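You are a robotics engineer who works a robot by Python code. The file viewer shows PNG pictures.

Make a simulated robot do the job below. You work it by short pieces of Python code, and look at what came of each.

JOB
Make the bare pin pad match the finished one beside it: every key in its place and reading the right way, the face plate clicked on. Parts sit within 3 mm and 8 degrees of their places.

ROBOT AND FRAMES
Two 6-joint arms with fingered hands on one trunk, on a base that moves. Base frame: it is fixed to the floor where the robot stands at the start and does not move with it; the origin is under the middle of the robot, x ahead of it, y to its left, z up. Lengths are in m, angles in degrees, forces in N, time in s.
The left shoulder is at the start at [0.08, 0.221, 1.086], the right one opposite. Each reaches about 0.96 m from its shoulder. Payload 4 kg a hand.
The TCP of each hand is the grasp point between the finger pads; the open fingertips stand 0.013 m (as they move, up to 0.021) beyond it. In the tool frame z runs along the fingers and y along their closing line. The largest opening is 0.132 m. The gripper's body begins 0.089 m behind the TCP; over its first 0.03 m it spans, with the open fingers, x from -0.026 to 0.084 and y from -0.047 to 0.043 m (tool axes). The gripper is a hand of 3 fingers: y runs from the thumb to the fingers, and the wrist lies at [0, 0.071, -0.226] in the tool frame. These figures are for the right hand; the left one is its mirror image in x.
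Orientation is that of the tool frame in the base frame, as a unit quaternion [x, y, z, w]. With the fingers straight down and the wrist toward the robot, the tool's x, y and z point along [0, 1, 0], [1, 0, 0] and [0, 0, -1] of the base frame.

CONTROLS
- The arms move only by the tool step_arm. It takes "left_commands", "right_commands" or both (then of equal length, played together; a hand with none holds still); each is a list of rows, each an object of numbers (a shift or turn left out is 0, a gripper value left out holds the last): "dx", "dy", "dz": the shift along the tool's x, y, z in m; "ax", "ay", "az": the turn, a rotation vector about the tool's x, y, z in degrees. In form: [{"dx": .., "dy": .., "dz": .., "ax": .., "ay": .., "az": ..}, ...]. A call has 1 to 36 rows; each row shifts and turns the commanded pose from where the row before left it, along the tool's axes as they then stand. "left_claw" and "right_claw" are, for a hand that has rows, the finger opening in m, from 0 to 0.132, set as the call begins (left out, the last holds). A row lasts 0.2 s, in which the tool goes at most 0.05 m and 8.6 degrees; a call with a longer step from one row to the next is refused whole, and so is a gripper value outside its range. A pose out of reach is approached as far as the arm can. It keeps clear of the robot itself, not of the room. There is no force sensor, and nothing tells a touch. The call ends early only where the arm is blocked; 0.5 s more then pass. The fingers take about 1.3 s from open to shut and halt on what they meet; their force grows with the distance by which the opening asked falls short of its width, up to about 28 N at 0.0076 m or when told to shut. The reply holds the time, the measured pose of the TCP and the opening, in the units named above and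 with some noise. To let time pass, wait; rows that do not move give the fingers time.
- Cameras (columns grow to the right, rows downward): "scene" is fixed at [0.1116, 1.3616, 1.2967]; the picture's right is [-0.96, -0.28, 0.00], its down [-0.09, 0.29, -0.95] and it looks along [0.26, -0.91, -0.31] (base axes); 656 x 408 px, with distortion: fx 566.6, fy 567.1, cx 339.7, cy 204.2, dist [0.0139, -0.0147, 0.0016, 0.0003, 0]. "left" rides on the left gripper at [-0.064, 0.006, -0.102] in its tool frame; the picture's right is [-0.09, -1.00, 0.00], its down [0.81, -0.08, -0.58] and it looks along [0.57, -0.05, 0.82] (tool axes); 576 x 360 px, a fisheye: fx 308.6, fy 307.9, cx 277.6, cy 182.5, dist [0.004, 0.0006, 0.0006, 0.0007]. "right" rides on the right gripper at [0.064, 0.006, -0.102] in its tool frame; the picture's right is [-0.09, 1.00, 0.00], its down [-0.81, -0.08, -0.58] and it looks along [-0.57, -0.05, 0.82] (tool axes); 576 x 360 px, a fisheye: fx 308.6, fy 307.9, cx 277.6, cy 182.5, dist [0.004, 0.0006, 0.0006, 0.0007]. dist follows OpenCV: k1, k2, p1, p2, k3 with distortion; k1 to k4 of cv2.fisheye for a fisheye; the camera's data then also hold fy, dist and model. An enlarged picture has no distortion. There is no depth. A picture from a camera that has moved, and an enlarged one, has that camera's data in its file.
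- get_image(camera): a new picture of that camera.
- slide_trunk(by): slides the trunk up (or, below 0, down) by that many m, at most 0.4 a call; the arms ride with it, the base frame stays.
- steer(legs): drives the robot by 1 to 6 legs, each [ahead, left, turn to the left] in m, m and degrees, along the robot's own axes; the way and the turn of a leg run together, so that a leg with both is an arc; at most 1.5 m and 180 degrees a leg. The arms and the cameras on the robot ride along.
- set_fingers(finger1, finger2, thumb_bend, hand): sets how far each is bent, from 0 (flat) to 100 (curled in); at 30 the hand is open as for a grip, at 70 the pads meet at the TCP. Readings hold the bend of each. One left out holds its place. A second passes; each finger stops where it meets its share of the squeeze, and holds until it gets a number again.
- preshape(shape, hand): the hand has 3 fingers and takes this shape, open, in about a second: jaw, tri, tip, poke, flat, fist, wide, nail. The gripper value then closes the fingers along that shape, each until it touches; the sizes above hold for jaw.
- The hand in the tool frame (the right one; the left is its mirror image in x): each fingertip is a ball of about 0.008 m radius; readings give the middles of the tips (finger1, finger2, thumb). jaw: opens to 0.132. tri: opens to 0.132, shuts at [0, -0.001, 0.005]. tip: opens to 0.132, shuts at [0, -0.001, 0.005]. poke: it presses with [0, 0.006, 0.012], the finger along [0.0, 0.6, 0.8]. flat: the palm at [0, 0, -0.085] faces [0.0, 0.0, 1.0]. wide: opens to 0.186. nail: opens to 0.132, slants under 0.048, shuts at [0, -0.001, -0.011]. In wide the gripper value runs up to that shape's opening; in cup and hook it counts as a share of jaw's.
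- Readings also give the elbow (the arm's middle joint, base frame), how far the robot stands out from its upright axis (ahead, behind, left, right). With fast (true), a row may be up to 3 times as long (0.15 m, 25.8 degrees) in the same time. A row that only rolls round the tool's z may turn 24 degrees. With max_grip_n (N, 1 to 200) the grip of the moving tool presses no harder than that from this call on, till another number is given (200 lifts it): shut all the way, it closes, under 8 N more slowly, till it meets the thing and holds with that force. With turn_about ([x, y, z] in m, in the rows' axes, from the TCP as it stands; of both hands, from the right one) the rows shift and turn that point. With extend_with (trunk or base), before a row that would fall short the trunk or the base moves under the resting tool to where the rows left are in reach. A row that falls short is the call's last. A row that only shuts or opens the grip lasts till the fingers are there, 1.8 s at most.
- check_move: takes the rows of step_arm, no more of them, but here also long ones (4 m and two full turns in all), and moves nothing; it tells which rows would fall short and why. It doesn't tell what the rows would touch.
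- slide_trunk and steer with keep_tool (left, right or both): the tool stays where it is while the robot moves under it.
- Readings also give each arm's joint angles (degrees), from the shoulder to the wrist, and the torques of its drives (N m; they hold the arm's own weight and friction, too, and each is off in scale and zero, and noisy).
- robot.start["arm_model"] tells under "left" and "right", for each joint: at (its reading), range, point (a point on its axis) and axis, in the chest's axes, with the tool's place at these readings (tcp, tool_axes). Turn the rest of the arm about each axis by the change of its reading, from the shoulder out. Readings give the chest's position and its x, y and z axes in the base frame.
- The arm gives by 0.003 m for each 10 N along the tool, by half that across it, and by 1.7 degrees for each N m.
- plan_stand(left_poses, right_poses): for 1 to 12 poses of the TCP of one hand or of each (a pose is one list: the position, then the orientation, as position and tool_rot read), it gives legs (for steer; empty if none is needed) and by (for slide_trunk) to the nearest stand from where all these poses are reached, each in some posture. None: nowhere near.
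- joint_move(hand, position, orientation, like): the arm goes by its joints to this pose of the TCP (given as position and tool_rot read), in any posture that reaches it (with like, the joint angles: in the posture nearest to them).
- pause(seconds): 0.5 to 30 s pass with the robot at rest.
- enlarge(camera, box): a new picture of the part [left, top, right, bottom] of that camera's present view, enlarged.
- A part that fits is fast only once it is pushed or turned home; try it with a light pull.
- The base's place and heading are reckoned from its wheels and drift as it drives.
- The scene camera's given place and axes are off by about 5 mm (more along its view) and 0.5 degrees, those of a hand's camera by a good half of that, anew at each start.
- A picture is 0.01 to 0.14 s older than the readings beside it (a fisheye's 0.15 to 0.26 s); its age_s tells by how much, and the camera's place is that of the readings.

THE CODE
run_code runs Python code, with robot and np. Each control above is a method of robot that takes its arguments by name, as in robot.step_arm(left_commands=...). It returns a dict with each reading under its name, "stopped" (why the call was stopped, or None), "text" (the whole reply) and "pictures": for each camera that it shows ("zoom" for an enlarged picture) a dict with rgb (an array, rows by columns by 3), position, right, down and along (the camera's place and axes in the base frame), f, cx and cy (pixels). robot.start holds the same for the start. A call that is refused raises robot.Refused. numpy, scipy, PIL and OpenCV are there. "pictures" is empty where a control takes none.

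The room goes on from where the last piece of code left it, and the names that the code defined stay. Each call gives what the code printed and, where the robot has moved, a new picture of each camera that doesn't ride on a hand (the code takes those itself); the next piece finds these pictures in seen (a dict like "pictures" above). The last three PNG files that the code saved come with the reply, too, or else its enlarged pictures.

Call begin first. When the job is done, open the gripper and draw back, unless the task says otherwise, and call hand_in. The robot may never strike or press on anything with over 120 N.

Request:
begin()

```text
The code runs in /workdir/runs/start0.
clock: 0.0
left_position: [0.2826, 0.4283, 0.5562]
left_tool_rot: [0.685, 0.685, 0.246, -0.004]
left_finger_gap: 0.1322
left_shape: jaw
left_bend: [30.0, 30.0, 30.0]
left_fingertips: [[-0.0119, 0.0737, 0.0055], [0.0122, 0.0738, 0.0045], [0.0001, -0.0744, 0.004]]
left_joint angles: [33.2, -22.9, 0.0, 128.0, -28.3, -110.6, -34.8]
left_joint torques: [-0.08, 1.41, 0.2, 6.98, -0.33, 0.04, 0.11]
left_elbow: [-0.0125, 0.1593, 0.7256]
right_position: [0.2574, -0.2217, 1.1435]
right_tool_rot: [0.707, 0.708, -0.001, -0.001]
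right_finger_gap: 0.1321
right_shape: jaw
right_bend: [30.0, 30.0, 30.0]
right_fingertips: [[0.0123, 0.0742, 0.0052], [-0.0119, 0.0743, 0.0049], [0.0004, -0.0747, 0.0036]]
right_joint angles: [0.3, 79.0, 0.0, 129.4, 0.2, 111.7, -0.2]
right_joint torques: [0.37, 16.65, 0.23, -3.11, -0.1, -0.42, 0.04]
right_elbow: [0.4516, -0.2197, 1.0528]
trunk travel left (down, up): [-0.339, 0.501]
robot x, y, heading: [0.0038, -0.0031, -0.0]
stands out: [0.526, 0.29, 0.447, 0.293]
chest position: [0.0018, -0.0007, 1.0852]
chest axes: [[1.0, 0.0, -0.0018], [0.0, 1.0, -0.0001], [0.0018, 0.0001, 1.0]]
at 0 s; pictures: scene
```

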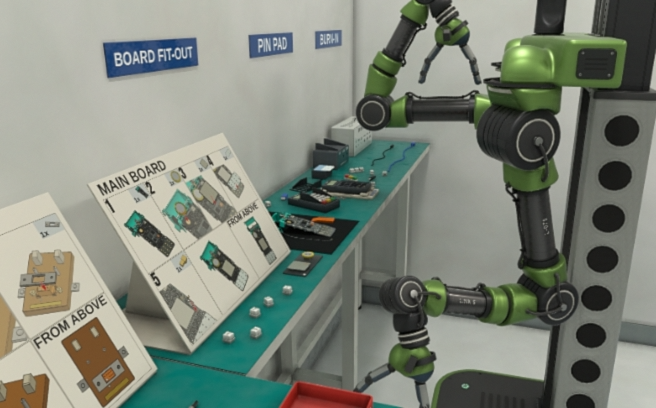

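```python
from PIL import Image
import json
print(robot.start.keys())
print(json.dumps(robot.start['arm_model'], default=str))
def save(p,name):
    Image.fromarray(np.asarray(p['rgb']).astype(np.uint8)).save(name)
r=robot.get_image(camera='right'); print(r['text']); save(r['pictures']['right'],'r.png')
print({k:v for k,v in r['pictures']['right'].items() if k!='rgb'})
r=robot.get_image(camera='left'); save(r['pictures']['left'],'l.png')
r=robot.enlarge(camera='scene',box=[250,130,430,290]); save(r['pictures']['zoom'],'z.png')
print({k:v for k,v in r['pictures']['zoom'].items() if k!='rgb'})
```

```text
dict_keys(['stopped', 'text', 'clock', 'left_position', 'left_tool_rot', 'left_finger_gap', 'left_shape', 'left_bend', 'left_fingertips', 'left_joint angles', 'left_joint torques', 'left_elbow', 'right_position', 'right_tool_rot', 'right_finger_gap', 'right_shape', 'right_bend', 'right_fingertips', 'right_joint angles', 'right_joint torques', 'right_elbow', 'trunk travel left (down, up)', 'robot x, y, heading', 'stands out', 'chest position', 'chest axes', 'pictures', 'arm_model'])
{"left": {"at": [33.18, -22.9, 0.0, 127.99, -28.3, -110.57, -34.83], "range": [[-107.0, 107.0], [-66.0, 124.0], [0.0, 0.0], [2.0, 147.0], [-164.0, 164.0], [-115.0, 115.0], [-172.0, 172.0]], "point": [[0.0779, 0.2207, 0.1039], [0.0781, 0.2207, 0.0003], [0.0416, 0.1968, -0.1034], [-0.0142, 0.16, -0.3601], [0.0826, 0.2233, -0.368], [0.2704, 0.3462, -0.3071], [0.2462, 0.3674, -0.3693]], "axis": [[-0.0018, -0.0001, 1.0], [0.5473, -0.8369, 0.0009], [0.0, 0.0, 0.0], [0.5473, -0.8369, 0.0009], [-0.8076, -0.5284, -0.2619], [0.586, -0.6693, -0.4567], [0.3456, -0.3033, 0.888]], "slides": [false, false, false, false, false, false, false], "tcp": [0.28, 0.4282, -0.5287], "tool_axes": [[-0.0625, 0.9368, 0.3443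], [0.9394, -0.0613, 0.3373], [0.3371, 0.3445, -0.8762]]}, "right": {"at": [0.35, 78.96, 0.0, 129.43, 0.24, 111.66, -0.17], "range": [[-107.0, 107.0], [-66.0, 124.0], [0.0, 0.0], [2.0, 147.0], [-164.0, 164.0], [-115.0, 115.0], [-172.0, 172.0]], "point": [[0.0779, -0.2209, 0.1039], [0.0781, -0.2209, 0.0003], [0.1885, -0.2216, -0.0211], [0.4534, -0.2232, -0.0337], [0.4346, -0.2231, 0.0806], [0.3237, -0.2224, 0.285], [0.2788, -0.2224, 0.2313]], "axis": [[0.0018, 0.0001, -1.0], [-0.006, -1.0, -0.0001], [0.0, 0.0, 0.0], [-0.006, -1.0, -0.0001], [-0.477, 0.0028, 0.8789], [-0.0024, -1.0, 0.0019], [-0.6409, 0.0001, -0.7677]], "slides": [false, false, false, false, false, false, false], "tcp": [0.2535, -0.2224, 0.0593], "tool_axes": [[0.0001, 1.0, 0.0001], [1.0, -0.0001, 0.0025], [0.0025, 0.0001, -1.0]]}}
taken
{'position': array([ 0.2643, -0.1583,  1.2477]), 'right': array([ 0.9957, -0.0924, -0.0018]), 'down': array([-0.0745, -0.8149,  0.5748]), 'along': array([-0.0546, -0.5722, -0.8184]), 'f': 308.6, 'cx': 277.6, 'cy': 182.5, 'fy': 307.9, 'dist': array([0.004 , 0.0006, 0.0006, 0.0007]), 'model': 'fisheye', 'age_s': 0.223}
{'position': array([0.1116, 1.3616, 1.2967]), 'right': array([-0.9606, -0.2781,  0.    ]), 'down': array([-0.085 ,  0.2937, -0.9521]), 'along': array([ 0.2648, -0.9146, -0.3057]), 'f': 1459.8, 'cx': 327.3, 'cy': 190.9, 'age_s': 0.091}
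at 0 s; pictures: r.png, l.png, z.png
```

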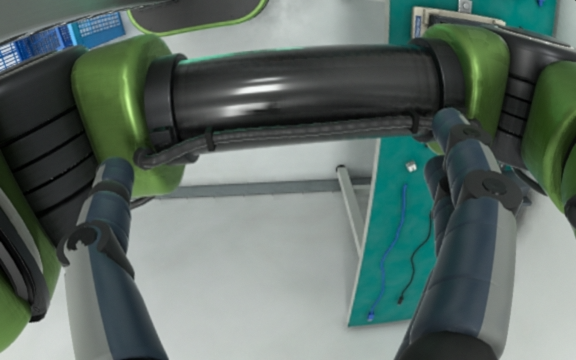

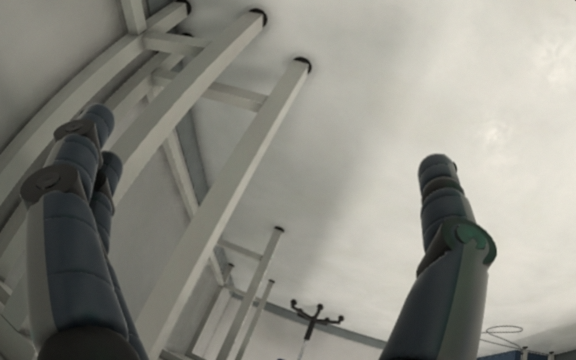

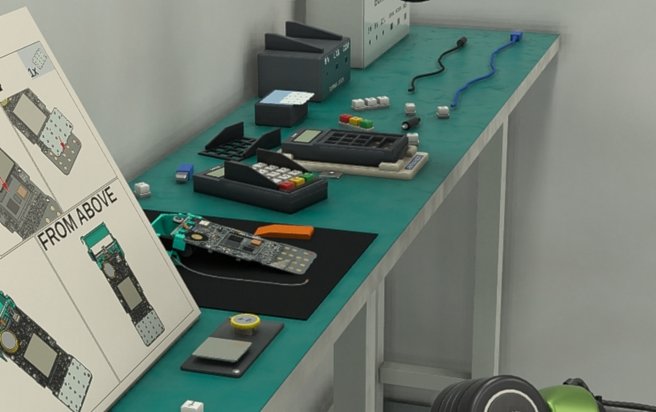

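```python
r=robot.enlarge(camera='scene',box=[285,150,395,218]); save(r['pictures']['zoom'],'z1.png'); Z1=r['pictures']['zoom']
print({k:v for k,v in r['pictures']['zoom'].items() if k!='rgb'})
r=robot.enlarge(camera='scene',box=[200,240,340,350]); save(r['pictures']['zoom'],'z2.png')
r=robot.enlarge(camera='scene',box=[80,120,300,360]); save(r['pictures']['zoom'],'z3.png')
```

```text
{'position': array([0.1116, 1.3616, 1.2967]), 'right': array([-0.9606, -0.2781,  0.    ]), 'down': array([-0.085 ,  0.2937, -0.9521]), 'along': array([ 0.2648, -0.9146, -0.3057]), 'f': 3379.0, 'cx': 326.1, 'cy': 326.1, 'age_s': 0.091}
at 0 s; pictures: z1.png, z2.png, z3.png
```

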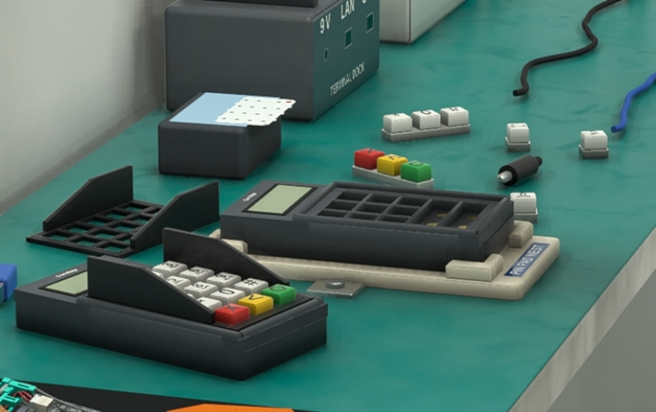

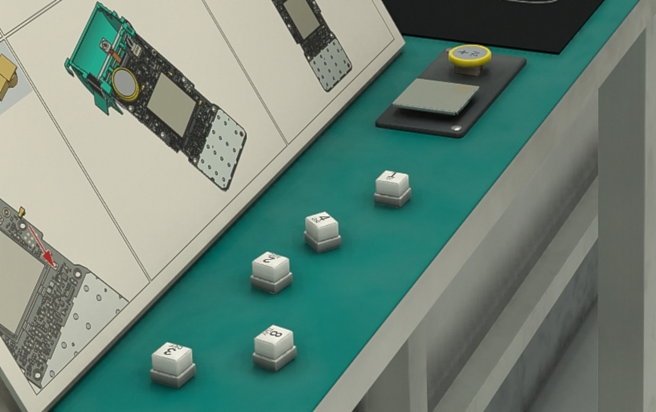

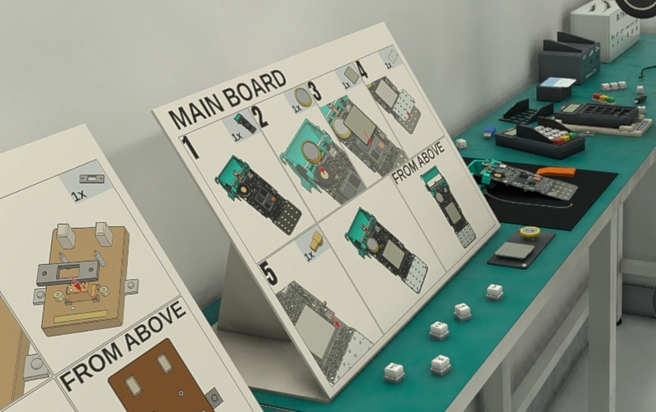

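```python
lib = r'''
import numpy as np, cv2, json
from PIL import Image, ImageDraw
from scipy.spatial.transform import Rotation as Rot
from scipy.optimize import least_squares
np.set_printoptions(precision=4, suppress=True, linewidth=160)
S=dict(robot.start) if 'S' not in globals() else S
AM=robot.start['arm_model']
def upd(r):
    for k,v in r.items():
        if k not in ('pictures','text'): S[k]=v
    return r
def save(p,name,scale=1):
    a=p['rgb'] if isinstance(p,dict) else p
    im=Image.fromarray(np.asarray(a).astype(np.uint8))
    if scale!=1: im=im.resize((int(im.width*scale),int(im.height*scale)),Image.BICUBIC)
    im.save(name)
def pose(h): return np.array(S[h+'_position'],float), Rot.from_quat(S[h+'_tool_rot']).as_matrix()
def chest(): return np.array(S['chest position'],float), np.array(S['chest axes'],float).T
def fk(h,q,ch=None,pts=False):
    m=AM[h]; R=np.eye(3); t=np.zeros(3); P=[]
    for i in range(7):
        p=np.array(m['point'][i]); P.append(R@p+t)
        a=np.array(m['axis'][i])
        if np.linalg.norm(a)<0.5: continue
        Ri=Rot.from_rotvec(a/np.linalg.norm(a)*np.radians(q[i]-m['at'][i])).as_matrix()
        t=R@(p-Ri@p)+t; R=R@Ri
    c,C=chest() if ch is None else ch
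    p=C@(R@np.array(m['tcp'])+t)+c; Rt=C@R@np.array(m['tool_axes']).T
    if pts: return p,Rt,[C@x+c for x in P]
    return p,Rt
IDX=[0,1,3,4,5,6]
def ik(h,p,R,q0,ch=None):
    rg=np.array(AM[h]['range'])[IDX]
    def full(x):
        q=np.zeros(7); q[IDX]=x; return q
    def f(x):
        pp,RR=fk(h,full(x),ch)
        return np.r_[pp-p,0.2*Rot.from_matrix(RR@R.T).as_rotvec()]
    x0=np.clip(np.array(q0,float)[IDX],rg[:,0]+0.01,rg[:,1]-0.01)
    s=least_squares(f,x0,bounds=(rg[:,0],rg[:,1]),max_nfev=60)
    return full(s.x),np.linalg.norm(s.fun)
def ikall(h,p,R,ch=None):
    out=[]
    for j5 in (-120,-40,40,120):
        for j6 in (-60,60):
            for j7 in (-90,90):
                q,e=ik(h,p,R,[0,30,0,70,j5,j6,j7],ch)
                if e<1e-3 and not any(np.abs(q-o).max()<3 for o in out): out.append(q)
    return out
def Rz(d): return Rot.from_euler('z',d,degrees=True).as_matrix()
def Rx(d): return Rot.from_euler('x',d,degrees=True).as_matrix()
def Ry(d): return Rot.from_euler('y',d,degrees=True).as_matrix()
RD=np.array([[0,1,0],[1,0,0],[0,0,-1.]]).T
def down(yaw): return Rz(yaw)@RD      # yaw = heading of tool y in the base frame
def quat(R): return Rot.from_matrix(R).as_quat().tolist()
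def ray(P,uv):
    uv=np.atleast_2d(np.array(uv,float))
    fx=P['f']; fy=P.get('fy',fx)
    K=np.array([[fx,0,P['cx']],[0,fy,P['cy']],[0,0,1.]])
    if P.get('model')=='fisheye':
        x=(uv[:,0]-P['cx'])/fx; y=(uv[:,1]-P['cy'])/fy; td=np.hypot(x,y)+1e-12; th=td.copy(); k=P['dist']
        for _ in range(8): th=td/(1+k[0]*th**2+k[1]*th**4+k[2]*th**6+k[3]*th**8)
        d=np.c_[np.sin(th)*x/td,np.sin(th)*y/td,np.cos(th)]
    elif 'dist' in P and P['dist'] is not None:
        n=cv2.undistortPoints(uv.reshape(-1,1,2),K,np.array(P['dist'],float)).reshape(-1,2); d=np.c_[n,np.ones(len(n))]
    else: d=np.c_[(uv[:,0]-P['cx'])/fx,(uv[:,1]-P['cy'])/fy,np.ones(len(uv))]
    d=d@np.array([P['right'],P['down'],P['along']]); return d/np.linalg.norm(d,axis=1)[:,None]
def proj(P,X):
    X=np.atleast_2d(np.array(X,float)); c=(X-np.array(P['position']))@np.array([P['right'],P['down'],P['along']]).T
    fx=P['f']; fy=P.get('fy',fx)
    if P.get('model')=='fisheye':
        r=np.hypot(c[:,0],c[:,1])+1e-12; th=np.arctan2(r,c[:,2]); k=P['dist']
        td=th*(1+k[0]*th**2+k[1]*th**4+k[2]*th**6+k[3]*th**8); x=td*c[:,0]/r; y=td*c[:,1]/r
    else:
        x=c[:,0]/c[:,2]; y=c[:,1]/c[:,2]
        if 'dist' in P and P['dist'] is not None:
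            k1,k2,p1,p2,k3=P['dist']; r2=x*x+y*y; g=1+k1*r2+k2*r2**2+k3*r2**3
            x,y=x*g+2*p1*x*y+p2*(r2+2*x*x), y*g+p1*(r2+2*y*y)+2*p2*x*y
    return np.c_[fx*x+P['cx'],fy*y+P['cy']]
def onz(P,uv,z):
    d=ray(P,uv); o=np.array(P['position']); return o+d*((z-o[2])/d[:,2])[:,None]
def tri(obs):
    A=np.zeros((3,3)); b=np.zeros(3)
    for P,uv in obs:
        d=ray(P,uv)[0]; M=np.eye(3)-np.outer(d,d); A+=M; b+=M@np.array(P['position'])
    X=np.linalg.solve(A,b)
    return X,[np.round(proj(P,X)[0]-np.array(uv),1).tolist() for P,uv in obs]
'''
open('lib.py','w').write(lib); exec(lib)
print(fk('right',S['right_joint angles']),pose('right'))
c,C=chest()
for dz in (0.2,0.35,0.48):
  for yaw in (0,90,135,180,-135,-90):
    sol=ikall('right',np.array([0.56,-0.25,0.85]),down(yaw),(c+[0,0,dz],C))
    print(dz,yaw,[np.round(s).tolist() for s in sol])
```

```text
(array([ 0.2556, -0.2228,  1.1442]), array([[-0.0006,  1.    ,  0.0016],
       [ 1.    ,  0.0006,  0.0007],
       [ 0.0007,  0.0016, -1.    ]])) (array([ 0.2574, -0.2217,  1.1435]), array([[-0.0014,  1.    , -0.0028],
       [ 1.    ,  0.0014, -0.    ],
       [ 0.    , -0.0028, -1.    ]]))
0.2 0 []
0.2 90 [[-5.0, 20.0, 0.0, 99.0, -45.0, -115.0, -106.0], [-5.0, 20.0, 0.0, 99.0, 135.0, 115.0, 74.0]]
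0.2 135 [[-3.0, 13.0, 0.0, 109.0, -28.0, -92.0, -141.0], [-3.0, 13.0, 0.0, 109.0, 152.0, 92.0, 39.0]]
0.2 180 []
0.2 -135 [[10.0, 14.0, 0.0, 108.0, 32.0, -95.0, 135.0], [10.0, 14.0, 0.0, 108.0, -148.0, 95.0, -45.0]]
0.2 -90 []
0.35 0 []
0.35 90 [[-5.0, 16.0, 0.0, 79.0, -40.0, -97.0, -89.0], [-5.0, 16.0, 0.0, 79.0, 140.0, 97.0, 91.0]]
0.35 135 [[-3.0, 8.0, 0.0, 90.0, -30.0, -71.0, -129.0], [-3.0, 8.0, 0.0, 90.0, 150.0, 71.0, 51.0]]
0.35 180 []
0.35 -135 [[10.0, 9.0, 0.0, 89.0, 33.0, -75.0, 122.0], [10.0, 9.0, 0.0, 89.0, -147.0, 75.0, -58.0]]
0.35 -90 [[12.0, 17.0, 0.0, 77.0, -140.0, 101.0, -96.0], [12.0, 17.0, 0.0, 77.0, 40.0, -101.0, 84.0]]
0.48 0 []
0.48 90 [[-5.0, 22.0, 0.0, 47.0, -41.0, -77.0, -73.0], [-5.0, 22.0, 0.0, 47.0, 139.0, 77.0, 107.0]]
0.48 135 [[-3.0, 12.0, 0.0, 63.0, -38.0, -51.0, -114.0], [-3.0, 12.0, 0.0, 63.0, 142.0, 51.0, 66.0]]
0.48 180 []
0.48 -135 [[10.0, 13.0, 0.0, 61.0, 40.0, -56.0, 107.0], [10.0, 13.0, 0.0, 61.0, -140.0, 56.0, -73.0]]
0.48 -90 [[12.0, 24.0, 0.0, 44.0, -140.0, 81.0, -113.0], [12.0, 24.0, 0.0, 44.0, 40.0, -80.0, 67.0]]
at 0 s; pictures: none, as the robot has not moved
```

```python
r=upd(robot.slide_trunk(by=0.35)); print(r['stopped'])
p=np.array([0.46,-0.25,1.08]); R=down(90)
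print(ikall('right',p,R))
r=upd(robot.joint_move(hand='right',position=p.tolist(),orientation=quat(R),like=[-5,16,0,90,140,97,91])); print(r['text'])
robot.pause(seconds=0.5)
r=upd(robot.get_image(camera='right')); V1=r['pictures']['right']; save(V1,'r.png',2)
```

```text
None
[]
Traceback (most recent call last):
  File "code4", line 5, in <module>
    r=upd(robot.joint_move(hand='right',position=p.tolist(),orientation=quat(R),like=[-5,16,0,90,140,97,91])); print(r['text'])
          ~~~~~~~~~~~~~~~~^^^^^^^^^^^^^^^^^^^^^^^^^^^^^^^^^^^^^^^^^^^^^^^^^^^^^^^^^^^^^^^^^^^^^^^^^^^^^^^^^^
Refused: it found no way there; nothing moved
at 5 s; pictures: scene
```

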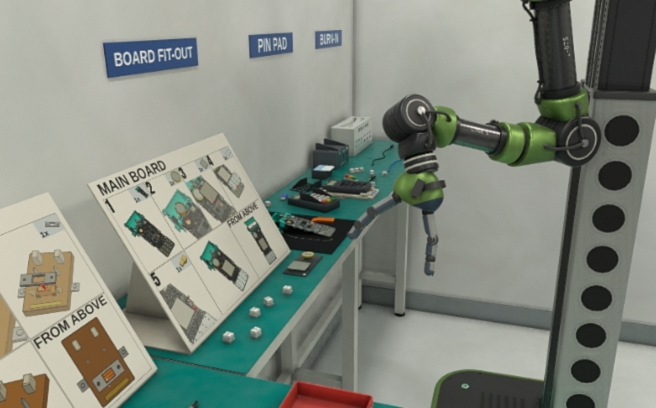

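```python
print(S['chest position'],S['trunk travel left (down, up)'])
c,C=chest()
for dz in (0,0.13):
  for z in (1.0,1.08):
    for yaw in (90,110,135,-90,-135):
      sol=ikall('right',np.array([0.48,-0.25,z]),down(yaw),(c+[0,0,dz],C))
      print(dz,z,yaw,[np.round(s).tolist() for s in sol])
```

```text
[0.0034, 0.0004, 1.4345] [-0.689, 0.151]
0 1.0 90 []
0 1.0 110 [[-6.0, 5.0, 0.0, 119.0, -41.0, -107.0, -123.0], [-6.0, 5.0, 0.0, 119.0, 139.0, 107.0, 57.0]]
0 1.0 135 [[-3.0, 1.0, 0.0, 124.0, -29.0, -95.0, -142.0], [-3.0, 1.0, 0.0, 124.0, 151.0, 95.0, 38.0]]
0 1.0 -90 []
0 1.0 -135 [[13.0, 3.0, 0.0, 122.0, 33.0, -99.0, 135.0], [13.0, 3.0, 0.0, 122.0, -147.0, 99.0, -45.0]]
0 1.08 90 []
0 1.08 110 []
0 1.08 135 [[-3.0, 9.0, 0.0, 130.0, -30.0, -108.0, -149.0], [-3.0, 9.0, 0.0, 130.0, 150.0, 108.0, 31.0]]
0 1.08 -90 []
0 1.08 -135 [[13.0, 10.0, 0.0, 129.0, 36.0, -111.0, 144.0], [13.0, 10.0, 0.0, 129.0, -144.0, 111.0, -36.0]]
0.13 1.0 90 [[-6.0, 3.0, 0.0, 99.0, -41.0, -103.0, -93.0], [-6.0, 3.0, 0.0, 99.0, 139.0, 103.0, 87.0]]
0.13 1.0 110 [[-6.0, -1.0, 0.0, 103.0, -39.0, -90.0, -109.0], [-6.0, -1.0, 0.0, 103.0, 141.0, 90.0, 71.0]]
0.13 1.0 135 [[-3.0, -5.0, 0.0, 107.0, -30.0, -76.0, -131.0], [-3.0, -5.0, 0.0, 107.0, 150.0, 76.0, 49.0]]
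0.13 1.0 -90 [[14.0, 5.0, 0.0, 97.0, -139.0, 108.0, -93.0], [14.0, 5.0, 0.0, 97.0, 41.0, -108.0, 87.0]]
0.13 1.0 -135 [[13.0, -3.0, 0.0, 106.0, 34.0, -80.0, 123.0], [13.0, -3.0, 0.0, 106.0, -146.0, 80.0, -57.0]]
0.13 1.08 90 [[-6.0, 6.0, 0.0, 109.0, -44.0, -113.0, -103.0], [-6.0, 6.0, 0.0, 109.0, 136.0, 113.0, 77.0]]
0.13 1.08 110 [[-6.0, 2.0, 0.0, 114.0, -39.0, -101.0, -117.0], [-6.0, 2.0, 0.0, 114.0, 141.0, 101.0, 63.0]]
0.13 1.08 135 [[-3.0, -2.0, 0.0, 118.0, -29.0, -87.0, -138.0], [-3.0, -2.0, 0.0, 118.0, 151.0, 87.0, 42.0]]
0.13 1.08 -90 []
0.13 1.08 -135 [[13.0, -1.0, 0.0, 117.0, 33.0, -92.0, 130.0], [13.0, -1.0, 0.0, 117.0, -147.0, 92.0, -50.0]]
at 5 s; pictures: none, as the robot has not moved
```

```python
r=upd(robot.slide_trunk(by=0.12)); print(r['stopped'])
p=np.array([0.47,-0.25,1.02]); R=down(90)
sol=ikall('right',p,R); print(sol)
r=upd(robot.joint_move(hand='right',position=p.tolist(),orientation=quat(R),like=[-6,3,0,99,139,103,87])); print(r['text'])
robot.pause(seconds=0.5)
r=upd(robot.get_image(camera='right')); V1=r['pictures']['right']; save(V1,'r.png',2)
```

```text
None
[array([  -6.1698,    2.4064,    0.    ,  104.4629,  -41.8646, -106.7661,  -96.4551]), array([ -6.1763,   2.3922,   0.    , 104.4621, 138.1398, 106.7711,  83.5591])]
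clock: 11.4
left_position: [0.2817, 0.4275, 1.0269]
left_tool_rot: [0.685, 0.685, 0.247, -0.004]
left_finger_gap: 0.1322
left_shape: jaw
left_bend: [30.0, 30.0, 30.0]
left_fingertips: [[-0.0119, 0.0737, 0.0055], [0.0122, 0.0738, 0.0045], [0.0001, -0.0744, 0.004]]
left_joint angles: [33.1, -22.8, 0.0, 127.9, -28.4, -110.7, -34.8]
left_joint torques: [-0.01, 1.27, 0.21, 6.94, -0.32, 0.05, 0.09]
left_elbow: [-0.0065, 0.1597, 1.1949]
right_position: [0.4702, -0.2501, 1.0201]
right_tool_rot: [0.0, 1.0, 0.002, -0.001]
right_finger_gap: 0.1321
right_shape: jaw
right_bend: [30.0, 30.0, 30.0]
right_fingertips: [[0.0123, 0.0742, 0.0052], [-0.0119, 0.0743, 0.0049], [0.0004, -0.0747, 0.0036]]
right_joint angles: [-6.0, 2.3, 0.0, 104.7, 138.2, 106.9, 83.3]
right_joint torques: [0.64, 9.58, 0.57, 7.29, -0.72, 0.14, -0.01]
right_elbow: [0.1307, -0.2153, 1.1814]
trunk travel left (down, up): [-0.809, 0.031]
robot x, y, heading: [0.0038, -0.0031, -0.0]
stands out: [0.514, 0.29, 0.448, 0.336]
chest position: [0.0018, -0.0004, 1.5553]
chest axes: [[1.0, 0.0, -0.0013], [0.0, 1.0, -0.0001], [0.0013, 0.0001, 1.0]]
at 12 s; pictures: scene, r.png
```

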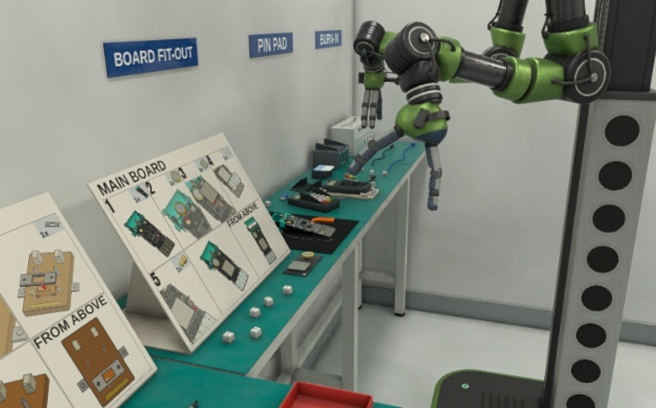

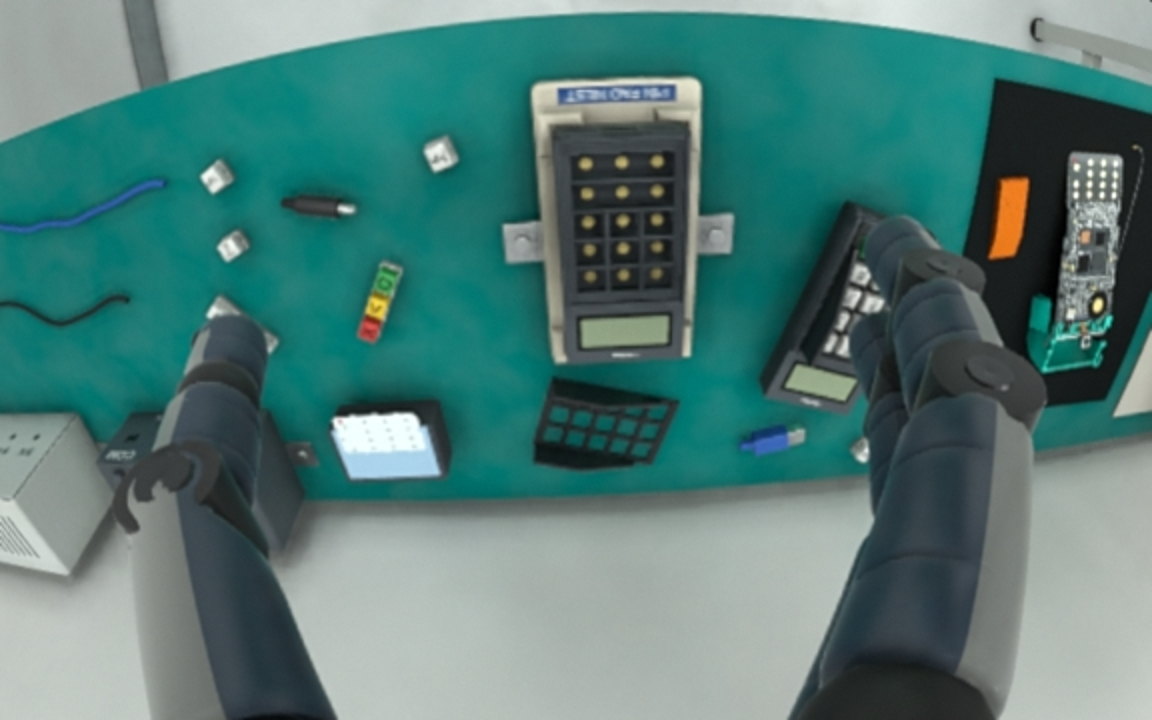

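```python
def zoom(cam,box,name=None):
    r=upd(robot.enlarge(camera=cam,box=[int(round(b)) for b in box])); P=r['pictures']['zoom']
    if name: save(P,name)
    return P
A1=zoom('right',[230,30,390,190],'a.png'); print(A1['rgb'].shape,{k:v for k,v in A1.items() if k!='rgb'})
A2=zoom('right',[80,55,240,185],'b.png'); print(A2['rgb'].shape)
A3=zoom('right',[250,170,410,250],'c.png'); print(A3['rgb'].shape)
```

```text
(576, 576, 3) {'position': array([ 0.4072, -0.244 ,  1.1219]), 'right': array([ 0.093 ,  0.9956, -0.0003]), 'down': array([ 0.8165, -0.0761,  0.5722]), 'along': array([ 0.5697, -0.0535, -0.8201]), 'f': 971.6, 'cx': 167.3, 'cy': 551.1, 'age_s': 0.215}
(576, 576, 3)
(576, 576, 3)
at 12 s; pictures: a.png, b.png, c.png
```

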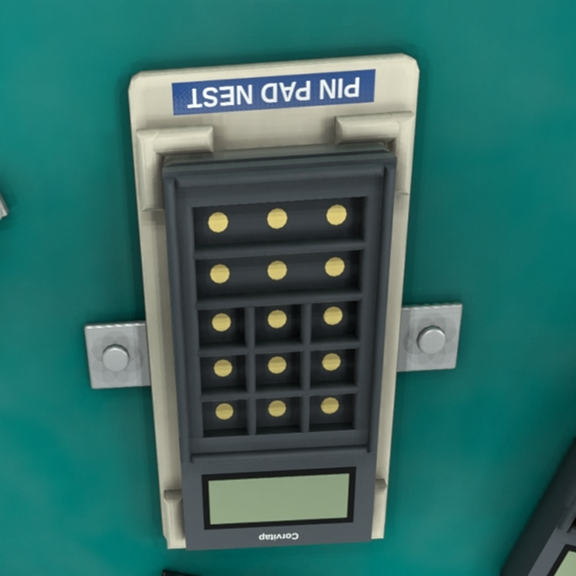

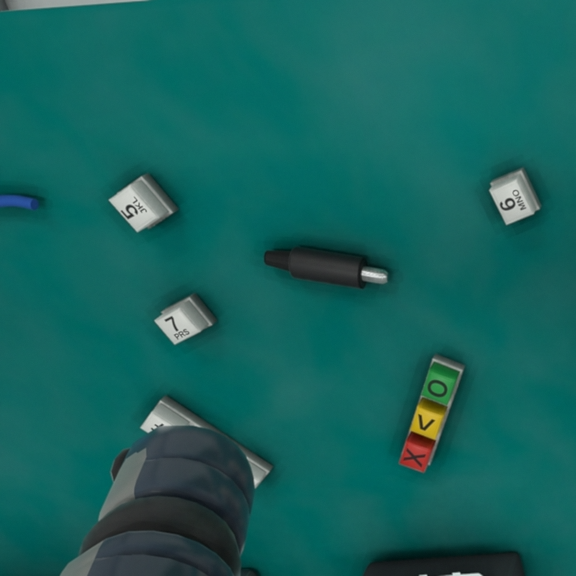

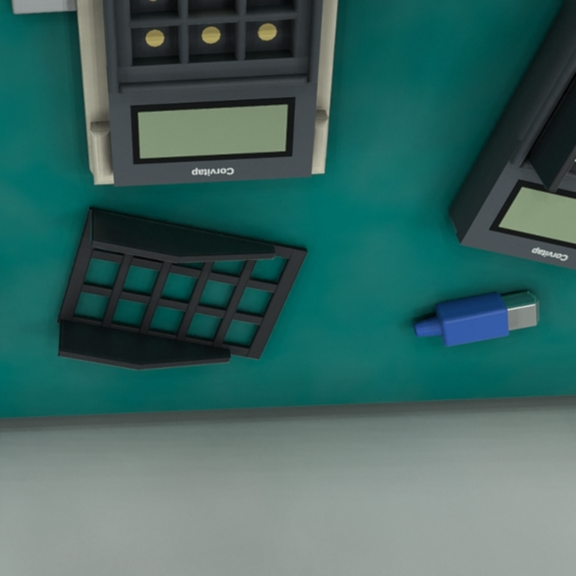

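```python
lib2=r'''
def rows_to(p0,R0,p1,R1,step=0.03,astep=6.0,nmin=1):
    rv=Rot.from_matrix(R0.T@R1).as_rotvec(); ang=np.degrees(np.linalg.norm(rv))
    n=max(nmin,int(np.ceil(np.linalg.norm(p1-p0)/step)),int(np.ceil(ang/astep)))
    rows=[]; R=R0.copy(); dR=Rot.from_rotvec(rv/n).as_matrix()
    for i in range(n):
        d=R.T@((p1-p0)/n); a=np.degrees(rv/n)
        rows.append(dict(dx=float(d[0]),dy=float(d[1]),dz=float(d[2]),ax=float(a[0]),ay=float(a[1]),az=float(a[2])))
        R=R@dR
    return rows
def play(h,rows,**kw):
    r=None
    for i in range(0,len(rows),36):
        r=upd(robot.step_arm(**{h+'_commands':rows[i:i+36]},**kw))
        if r['stopped']: print('STOPPED:',r['stopped']); break
    return r
def path_ok(h,p1,R1,n=8,verbose=True):
    p0,R0=pose(h); q=np.array(S[h+'_joint angles'],float); rv=Rot.from_matrix(R0.T@R1).as_rotvec()
    n=max(n,int(np.degrees(np.linalg.norm(rv))/8))
    for s in np.linspace(0,1,n+1)[1:]:
        q2,e=ik(h,p0+(p1-p0)*s,R0@Rot.from_rotvec(rv*s).as_matrix(),q)
        if e>1.5e-3:
            if verbose: print('path fails at',round(s,2),np.round(q2))
            return False
        q=q2
    return True
def go(h,p=None,R=None,step=0.03,astep=6.0,check=True,fix=0,**kw):
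    p0,R0=pose(h); p=p0 if p is None else np.array(p,float); R=R0 if R is None else R
    if check and not path_ok(h,p,R): raise RuntimeError('unreachable')
    r=play(h,rows_to(p0,R0,p,R,step,astep),**kw)
    if r['stopped']: raise RuntimeError('stopped '+str(r['stopped']))
    for _ in range(fix):
        p0,R0=pose(h)
        if np.linalg.norm(p0-p)<0.0003 and np.degrees(np.linalg.norm(Rot.from_matrix(R0.T@R).as_rotvec()))<0.25: break
        r=play(h,rows_to(p0,R0,p,R,step,astep))
    return r
def snap(h,name=None,scale=2,wait=0.5):
    if wait: upd(robot.pause(seconds=wait))
    P=upd(robot.get_image(camera=h))['pictures'][h]
    if name: save(P,name,scale)
    return P
def zoom(cam,box,name=None):
    r=upd(robot.enlarge(camera=cam,box=[int(round(b)) for b in box])); P=r['pictures']['zoom']
    if name: save(P,name)
    return P
def zat(cam,P,X,half=48,name=None):
    u,v=proj(P,X)[0]; H,W=P['rgb'].shape[:2]
    u=np.clip(u,half,W-half); v=np.clip(v,half,H-half)
    return zoom(cam,[u-half,v-half,u+half,v+half],name)
def ortho(P,c,size=0.1,res=0.0002,grid=0.01,name=None,marks=()):
    # top view: +x up, +y left
    n=int(round(size/res)); g=(np.arange(n)-(n-1)/2)*res
    X=c[0]-g[:,None]+0*g[None,:]; Y=c[1]-g[None,:]+0*g[:,None]
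    uv=proj(P,np.c_[X.ravel(),Y.ravel(),np.full(n*n,c[2])]).astype(np.float32)
    im=cv2.remap(np.asarray(P['rgb']).astype(np.uint8),uv[:,0].reshape(n,n),uv[:,1].reshape(n,n),cv2.INTER_CUBIC)
    if name:
        o=im.copy()
        if grid:
            for x in np.arange(np.ceil((c[0]-size/2)/grid),np.floor((c[0]+size/2)/grid)+1)*grid:
                r=int(round((c[0]-x)/res+(n-1)/2)); cv2.line(o,(0,r),(12,r),(255,255,0),1); cv2.putText(o,'%d'%round(x*1000),(13,r+4),0,0.38,(255,255,0),1)
            for y in np.arange(np.ceil((c[1]-size/2)/grid),np.floor((c[1]+size/2)/grid)+1)*grid:
                r=int(round((c[1]-y)/res+(n-1)/2)); cv2.line(o,(r,0),(r,12),(255,255,0),1); cv2.putText(o,'%d'%round(y*1000),(r-14,24),0,0.38,(255,255,0),1)
        for m in marks:
            cv2.drawMarker(o,(int(round((c[1]-m[1])/res+(n-1)/2)),int(round((c[0]-m[0])/res+(n-1)/2))),(255,0,0),cv2.MARKER_CROSS,10,1)
        save(o,name)
    return im
'''
open('lib2.py','w').write(lib2); exec(lib2)
go('right',[0.50,-0.07,1.02],down(90))
V2=snap('right','r.png'); print(pose('right'))
```

```text
path fails at 0.75 [-23.  10.   0.  94. 139. 115.  98.]
Traceback (most recent call last):
  File "code8", line 70, in <module>
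    go('right',[0.50,-0.07,1.02],down(90))
    ~~^^^^^^^^^^^^^^^^^^^^^^^^^^^^^^^^^^^^
RuntimeError: unreachable
at 12 s; pictures: none, as the robot has not moved
```

```python
go('right',[0.50,-0.09,1.0],down(115))
V2=snap('right','r.png'); print(pose('right'),S['right_joint angles'])
```

```text
(array([ 0.5021, -0.0917,  0.9977]), array([[-0.9066, -0.4219,  0.0033],
       [-0.422 ,  0.9066, -0.0054],
       [-0.0007, -0.0063, -1.    ]])) [-26.6, 8.4, 0.0, 93.4, 138.9, 99.9, 83.6]
at 14 s; pictures: scene, r.png
```

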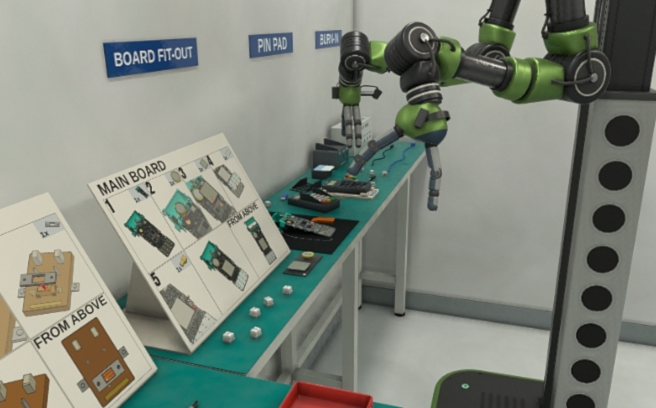

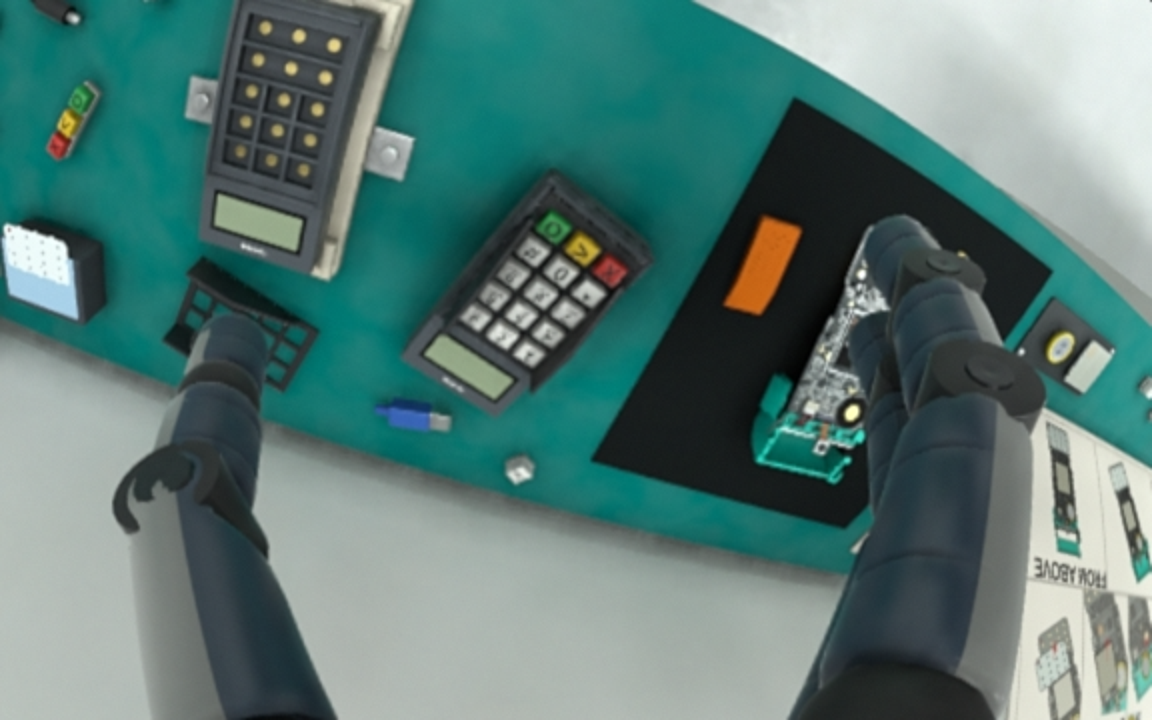

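```python
B1=zoom('right',[200,80,335,215],'a.png')
B2=zoom('right',[212,187,308,283],'b.png')
B3=zoom('right',[85,0,215,140],'c.png')
print(np.rot90(B1['rgb'],2).shape); save(np.rot90(B1['rgb'],2),'a.png',1.6)
print(tri([(V1,(585/2,163/2)),(V2,(265/2,27/2))]))
print(tri([(V1,(657/2,274/2)),(V2,(303/2,170/2))]))
print(tri([(V1,(997/2,79/2)),(V2,(795/2,98/2))]))
print(tri([(V1,(716/2,235/2)),(V2,(390/2,155/2))]))
```

```text
(576, 576, 3)
(array([ 0.4957, -0.2373,  0.818 ]), [[0.0, -0.2], [-0.1, 0.2]])
(array([ 0.5613, -0.2024,  0.82  ]), [[-0.0, -0.1], [-0.0, 0.1]])
(array([0.4488, 0.0171, 0.7975]), [[0.1, -0.4], [-0.3, 0.4]])
(array([ 0.5493, -0.1644,  0.7984]), [[-0.0, -0.1], [-0.0, 0.1]])
at 14 s; pictures: b.png, c.png, a.png
```

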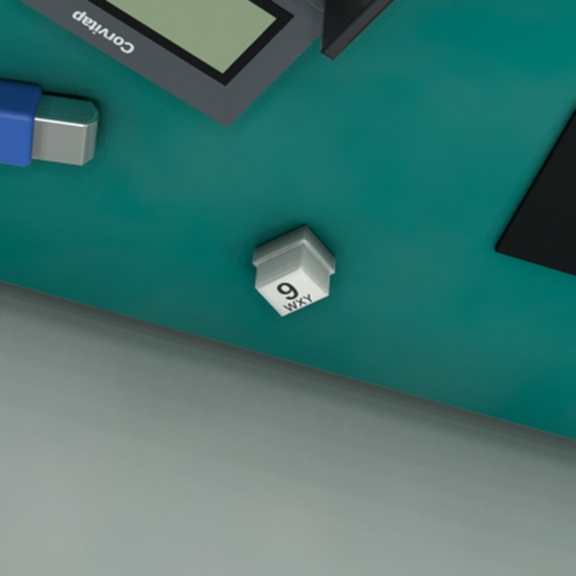

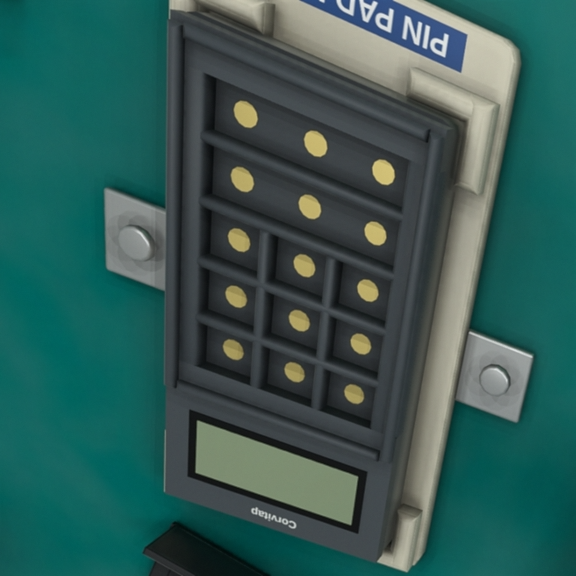

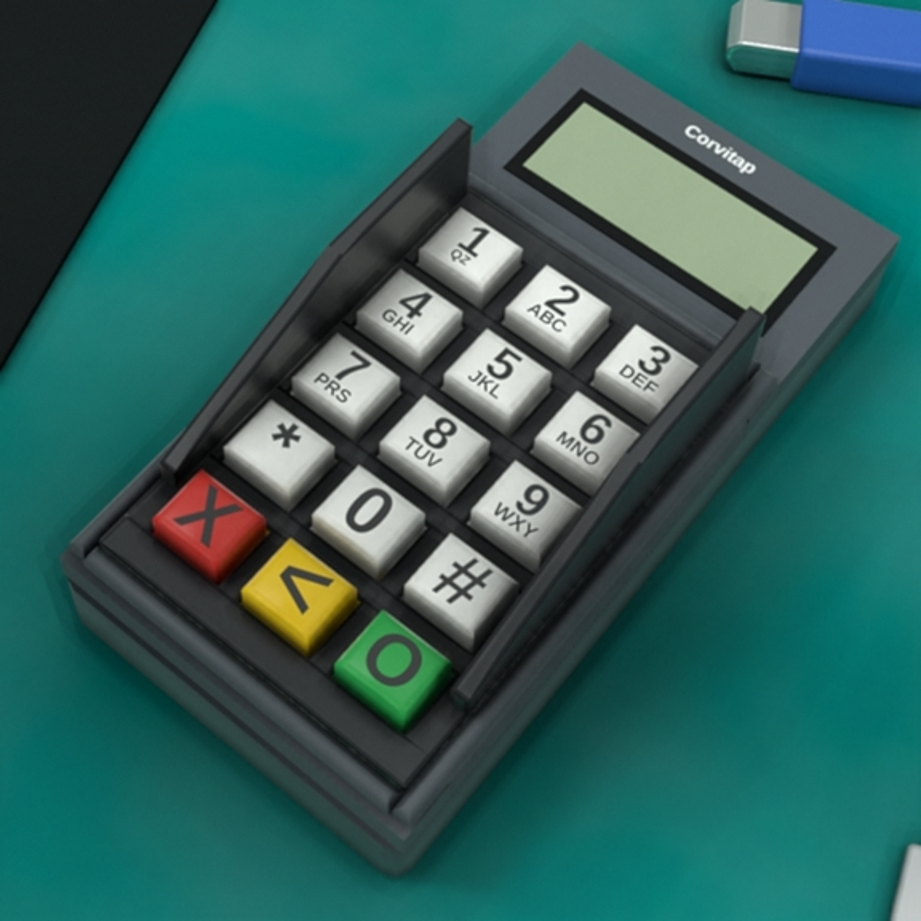

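```python
SC=robot.get_image(camera='scene')['pictures']['scene']
def hold(h,claw,n=1,**kw):
    return upd(robot.step_arm(**{h+'_commands':[dict(dx=0)]*n,h+'_claw':claw},**kw))
ims=[]
for shp in ('tip','nail'):
    r=upd(robot.preshape(shape=shp,hand='left')); print(shp,S['left_fingertips'],S['left_bend'],S['left_finger_gap'])
    for c in (0.03,0.013):
        hold('left',c); upd(robot.pause(seconds=0.5)); print(c,S['left_fingertips'],S['left_bend'],S['left_finger_gap'])
    p,R=pose('left')
    Z=zat('scene',SC,p-R[:,2]*0.035,50); ims.append(Z['rgb'])
    L=snap('left',shp+'_l.png',2)
save(np.hstack([i[:, :] for i in ims]),'a.png')
```

```text
tip [[-0.0119, 0.0737, 0.0055], [0.0122, 0.0738, 0.0045], [0.0001, -0.0744, 0.004]] [30.0, 30.0, 30.0] 0.1322
0.03 [[-0.0113, 0.0223, 0.0051], [0.0121, 0.023, 0.0055], [0.0004, -0.024, 0.0047]] [61.0, 61.0, 61.0] 0.0297
0.013 [[-0.0122, 0.0155, 0.0052], [0.012, 0.0152, 0.0048], [0.0004, -0.0148, 0.0051]] [66.0, 66.0, 66.0] 0.0144
nail [[-0.0126, 0.0713, 0.0053], [0.0111, 0.072, 0.0065], [-0.0003, -0.074, 0.005]] [31.0, 31.0, 30.0] 0.1302
0.03 [[-0.0116, 0.0235, -0.0108], [0.0118, 0.0235, -0.0116], [-0.0004, -0.0236, -0.0117]] [66.0, 66.0, 48.0] 0.0299
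0.013 [[-0.0124, 0.0136, -0.0109], [0.0118, 0.0142, -0.0103], [0.0006, -0.0168, -0.0121]] [72.0, 72.0, 52.0] 0.0125
at 27 s; pictures: scene, tip_l.png, nail_l.png, a.png
```

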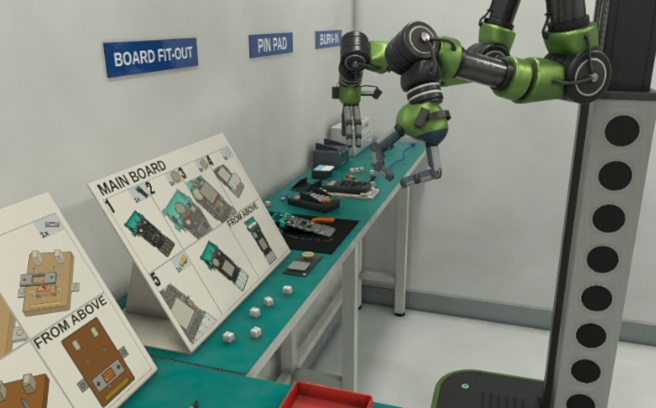

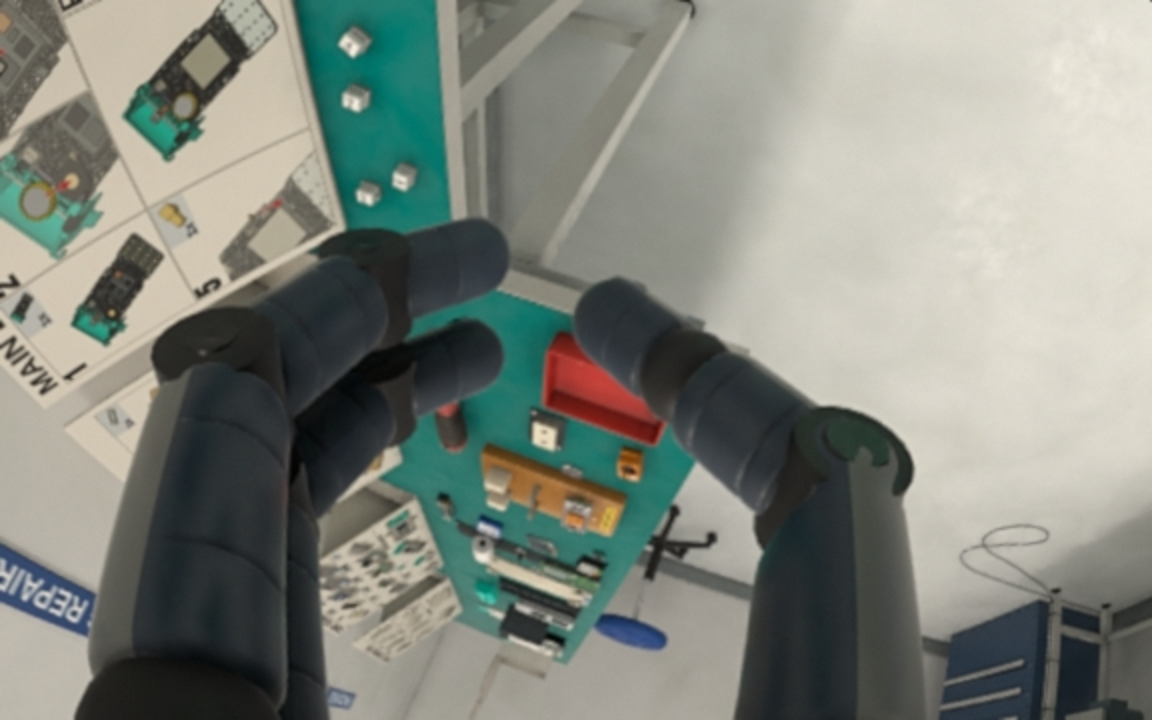

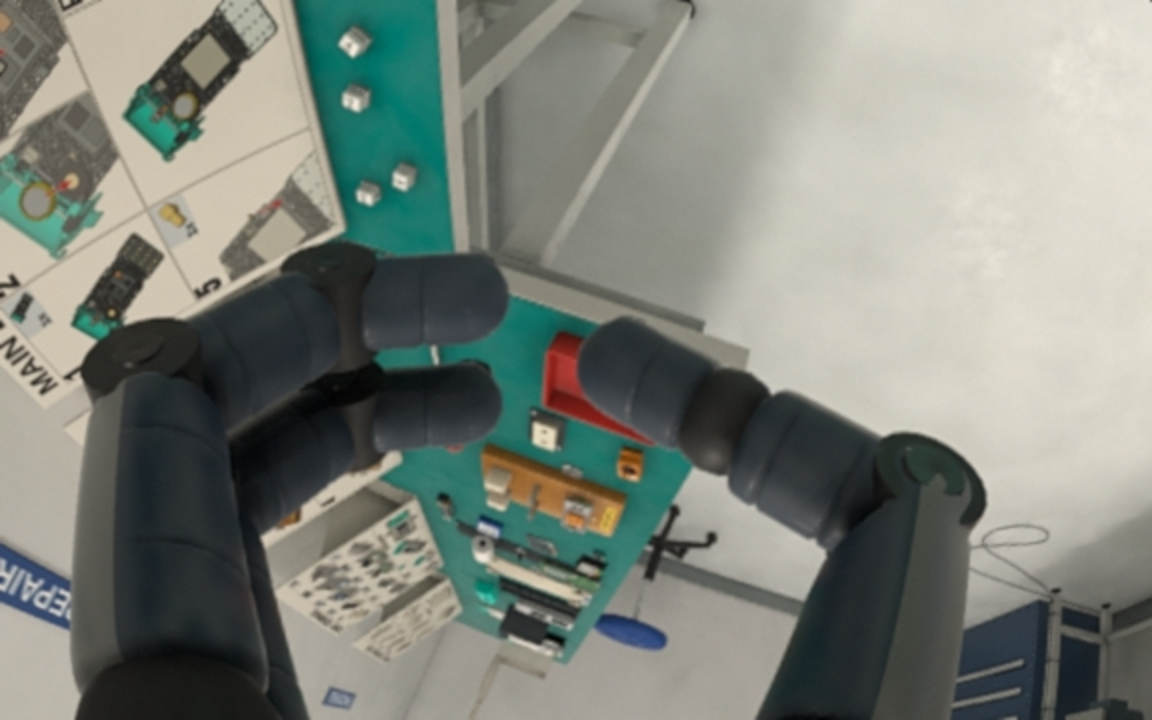

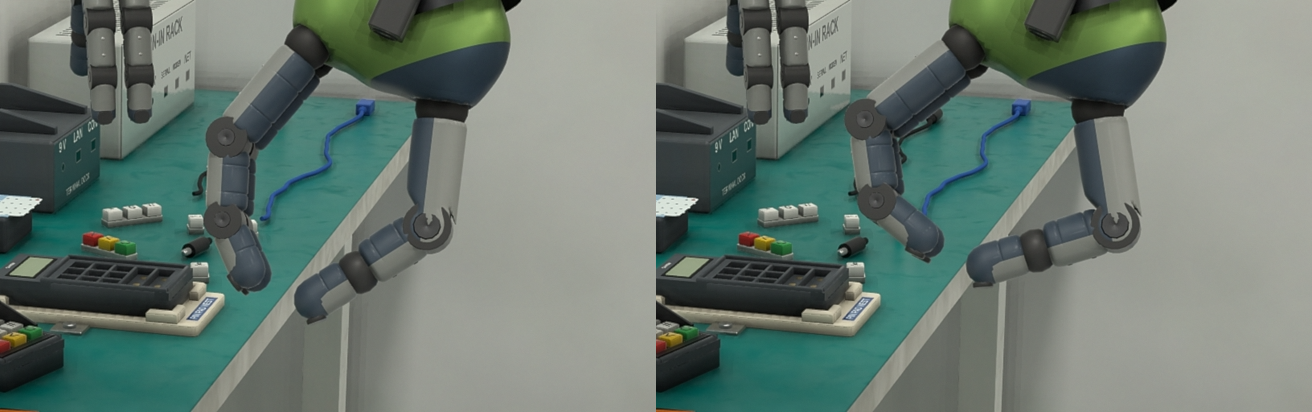

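```python
upd(robot.preshape(shape='jaw',hand='left'))
go('right',[0.50,-0.22,0.93],down(90))
upd(robot.pause(seconds=1))
for i in range(5):
    r=upd(robot.get_image(camera='right')); P=r['pictures']['right']
    print(r.keys() if i==0 else '', P['position'].tolist(),P['along'].tolist())
for i in range(6):
    r=upd(robot.pause(seconds=0.5)); P=robot.get_image(camera='right')['pictures']['right']
    print(r['right_position'],r['right_tool_rot'],r['right_joint angles'],P['position'].tolist(),P['along'].tolist(),r['right_fingertips'])
save(P,'r.png',2)
Z=zat('right',P,[0.529,-0.22,0.82],90,'a.png')
```

```text
dict_keys(['stopped', 'text', 'taken', 'pictures']) [0.4328, -0.2111, 1.0343] [0.5716, -0.053, -0.8188]
 [0.4328, -0.2111, 1.0343] [0.5716, -0.053, -0.8188]
 [0.4328, -0.2111, 1.0343] [0.5716, -0.053, -0.8188]
 [0.4328, -0.2111, 1.0343] [0.5716, -0.053, -0.8188]
 [0.4328, -0.2111, 1.0343] [0.5716, -0.053, -0.8188]
[0.4964, -0.2172, 0.9325] [0.0, 1.0, 0.0, -0.001] [-10.1, 6.1, 0.0, 85.5, 140.3, 97.7, 96.7] [0.4328, -0.2111, 1.0343] [0.5716, -0.0529, -0.8189] [[0.0123, 0.0742, 0.0052], [-0.0119, 0.0743, 0.0049], [0.0004, -0.0747, 0.0036]]
[0.4964, -0.2172, 0.9325] [0.0, 1.0, 0.0, -0.001] [-10.1, 6.1, 0.0, 85.5, 140.3, 97.8, 96.7] [0.4328, -0.2111, 1.0343] [0.5716, -0.0529, -0.8189] [[0.0123, 0.0742, 0.0052], [-0.0119, 0.0743, 0.0049], [0.0004, -0.0747, 0.0036]]
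[0.4964, -0.2172, 0.9325] [0.0, 1.0, 0.0, -0.001] [-10.1, 6.1, 0.0, 85.5, 140.3, 97.8, 96.7] [0.4328, -0.2111, 1.0343] [0.5716, -0.0529, -0.8189] [[0.0123, 0.0742, 0.0052], [-0.0119, 0.0743, 0.0049], [0.0004, -0.0747, 0.0036]]
[0.4964, -0.2172, 0.9325] [0.0, 1.0, 0.0, -0.001] [-10.1, 6.1, 0.0, 85.5, 140.3, 97.8, 96.7] [0.4328, -0.2111, 1.0343] [0.5716, -0.0529, -0.8189] [[0.0123, 0.0742, 0.0052], [-0.0119, 0.0743, 0.0049], [0.0004, -0.0747, 0.0036]]
[0.4964, -0.2172, 0.9325] [0.0, 1.0, 0.0, -0.001] [-10.1, 6.1, 0.0, 85.5, 140.3, 97.7, 96.7] [0.4328, -0.2111, 1.0343] [0.5716, -0.0529, -0.8189] [[0.0123, 0.0742, 0.0052], [-0.0119, 0.0743, 0.0049], [0.0004, -0.0747, 0.0036]]
[0.4964, -0.2172, 0.9325] [0.0, 1.0, 0.0, -0.001] [-10.1, 6.1, 0.0, 85.5, 140.3, 97.8, 96.7] [0.4328, -0.2111, 1.0343] [0.5716, -0.0529, -0.8189] [[0.0123, 0.0742, 0.0052], [-0.0119, 0.0743, 0.0049], [0.0004, -0.0747, 0.0036]]
at 34 s; pictures: scene, r.png, a.png
```

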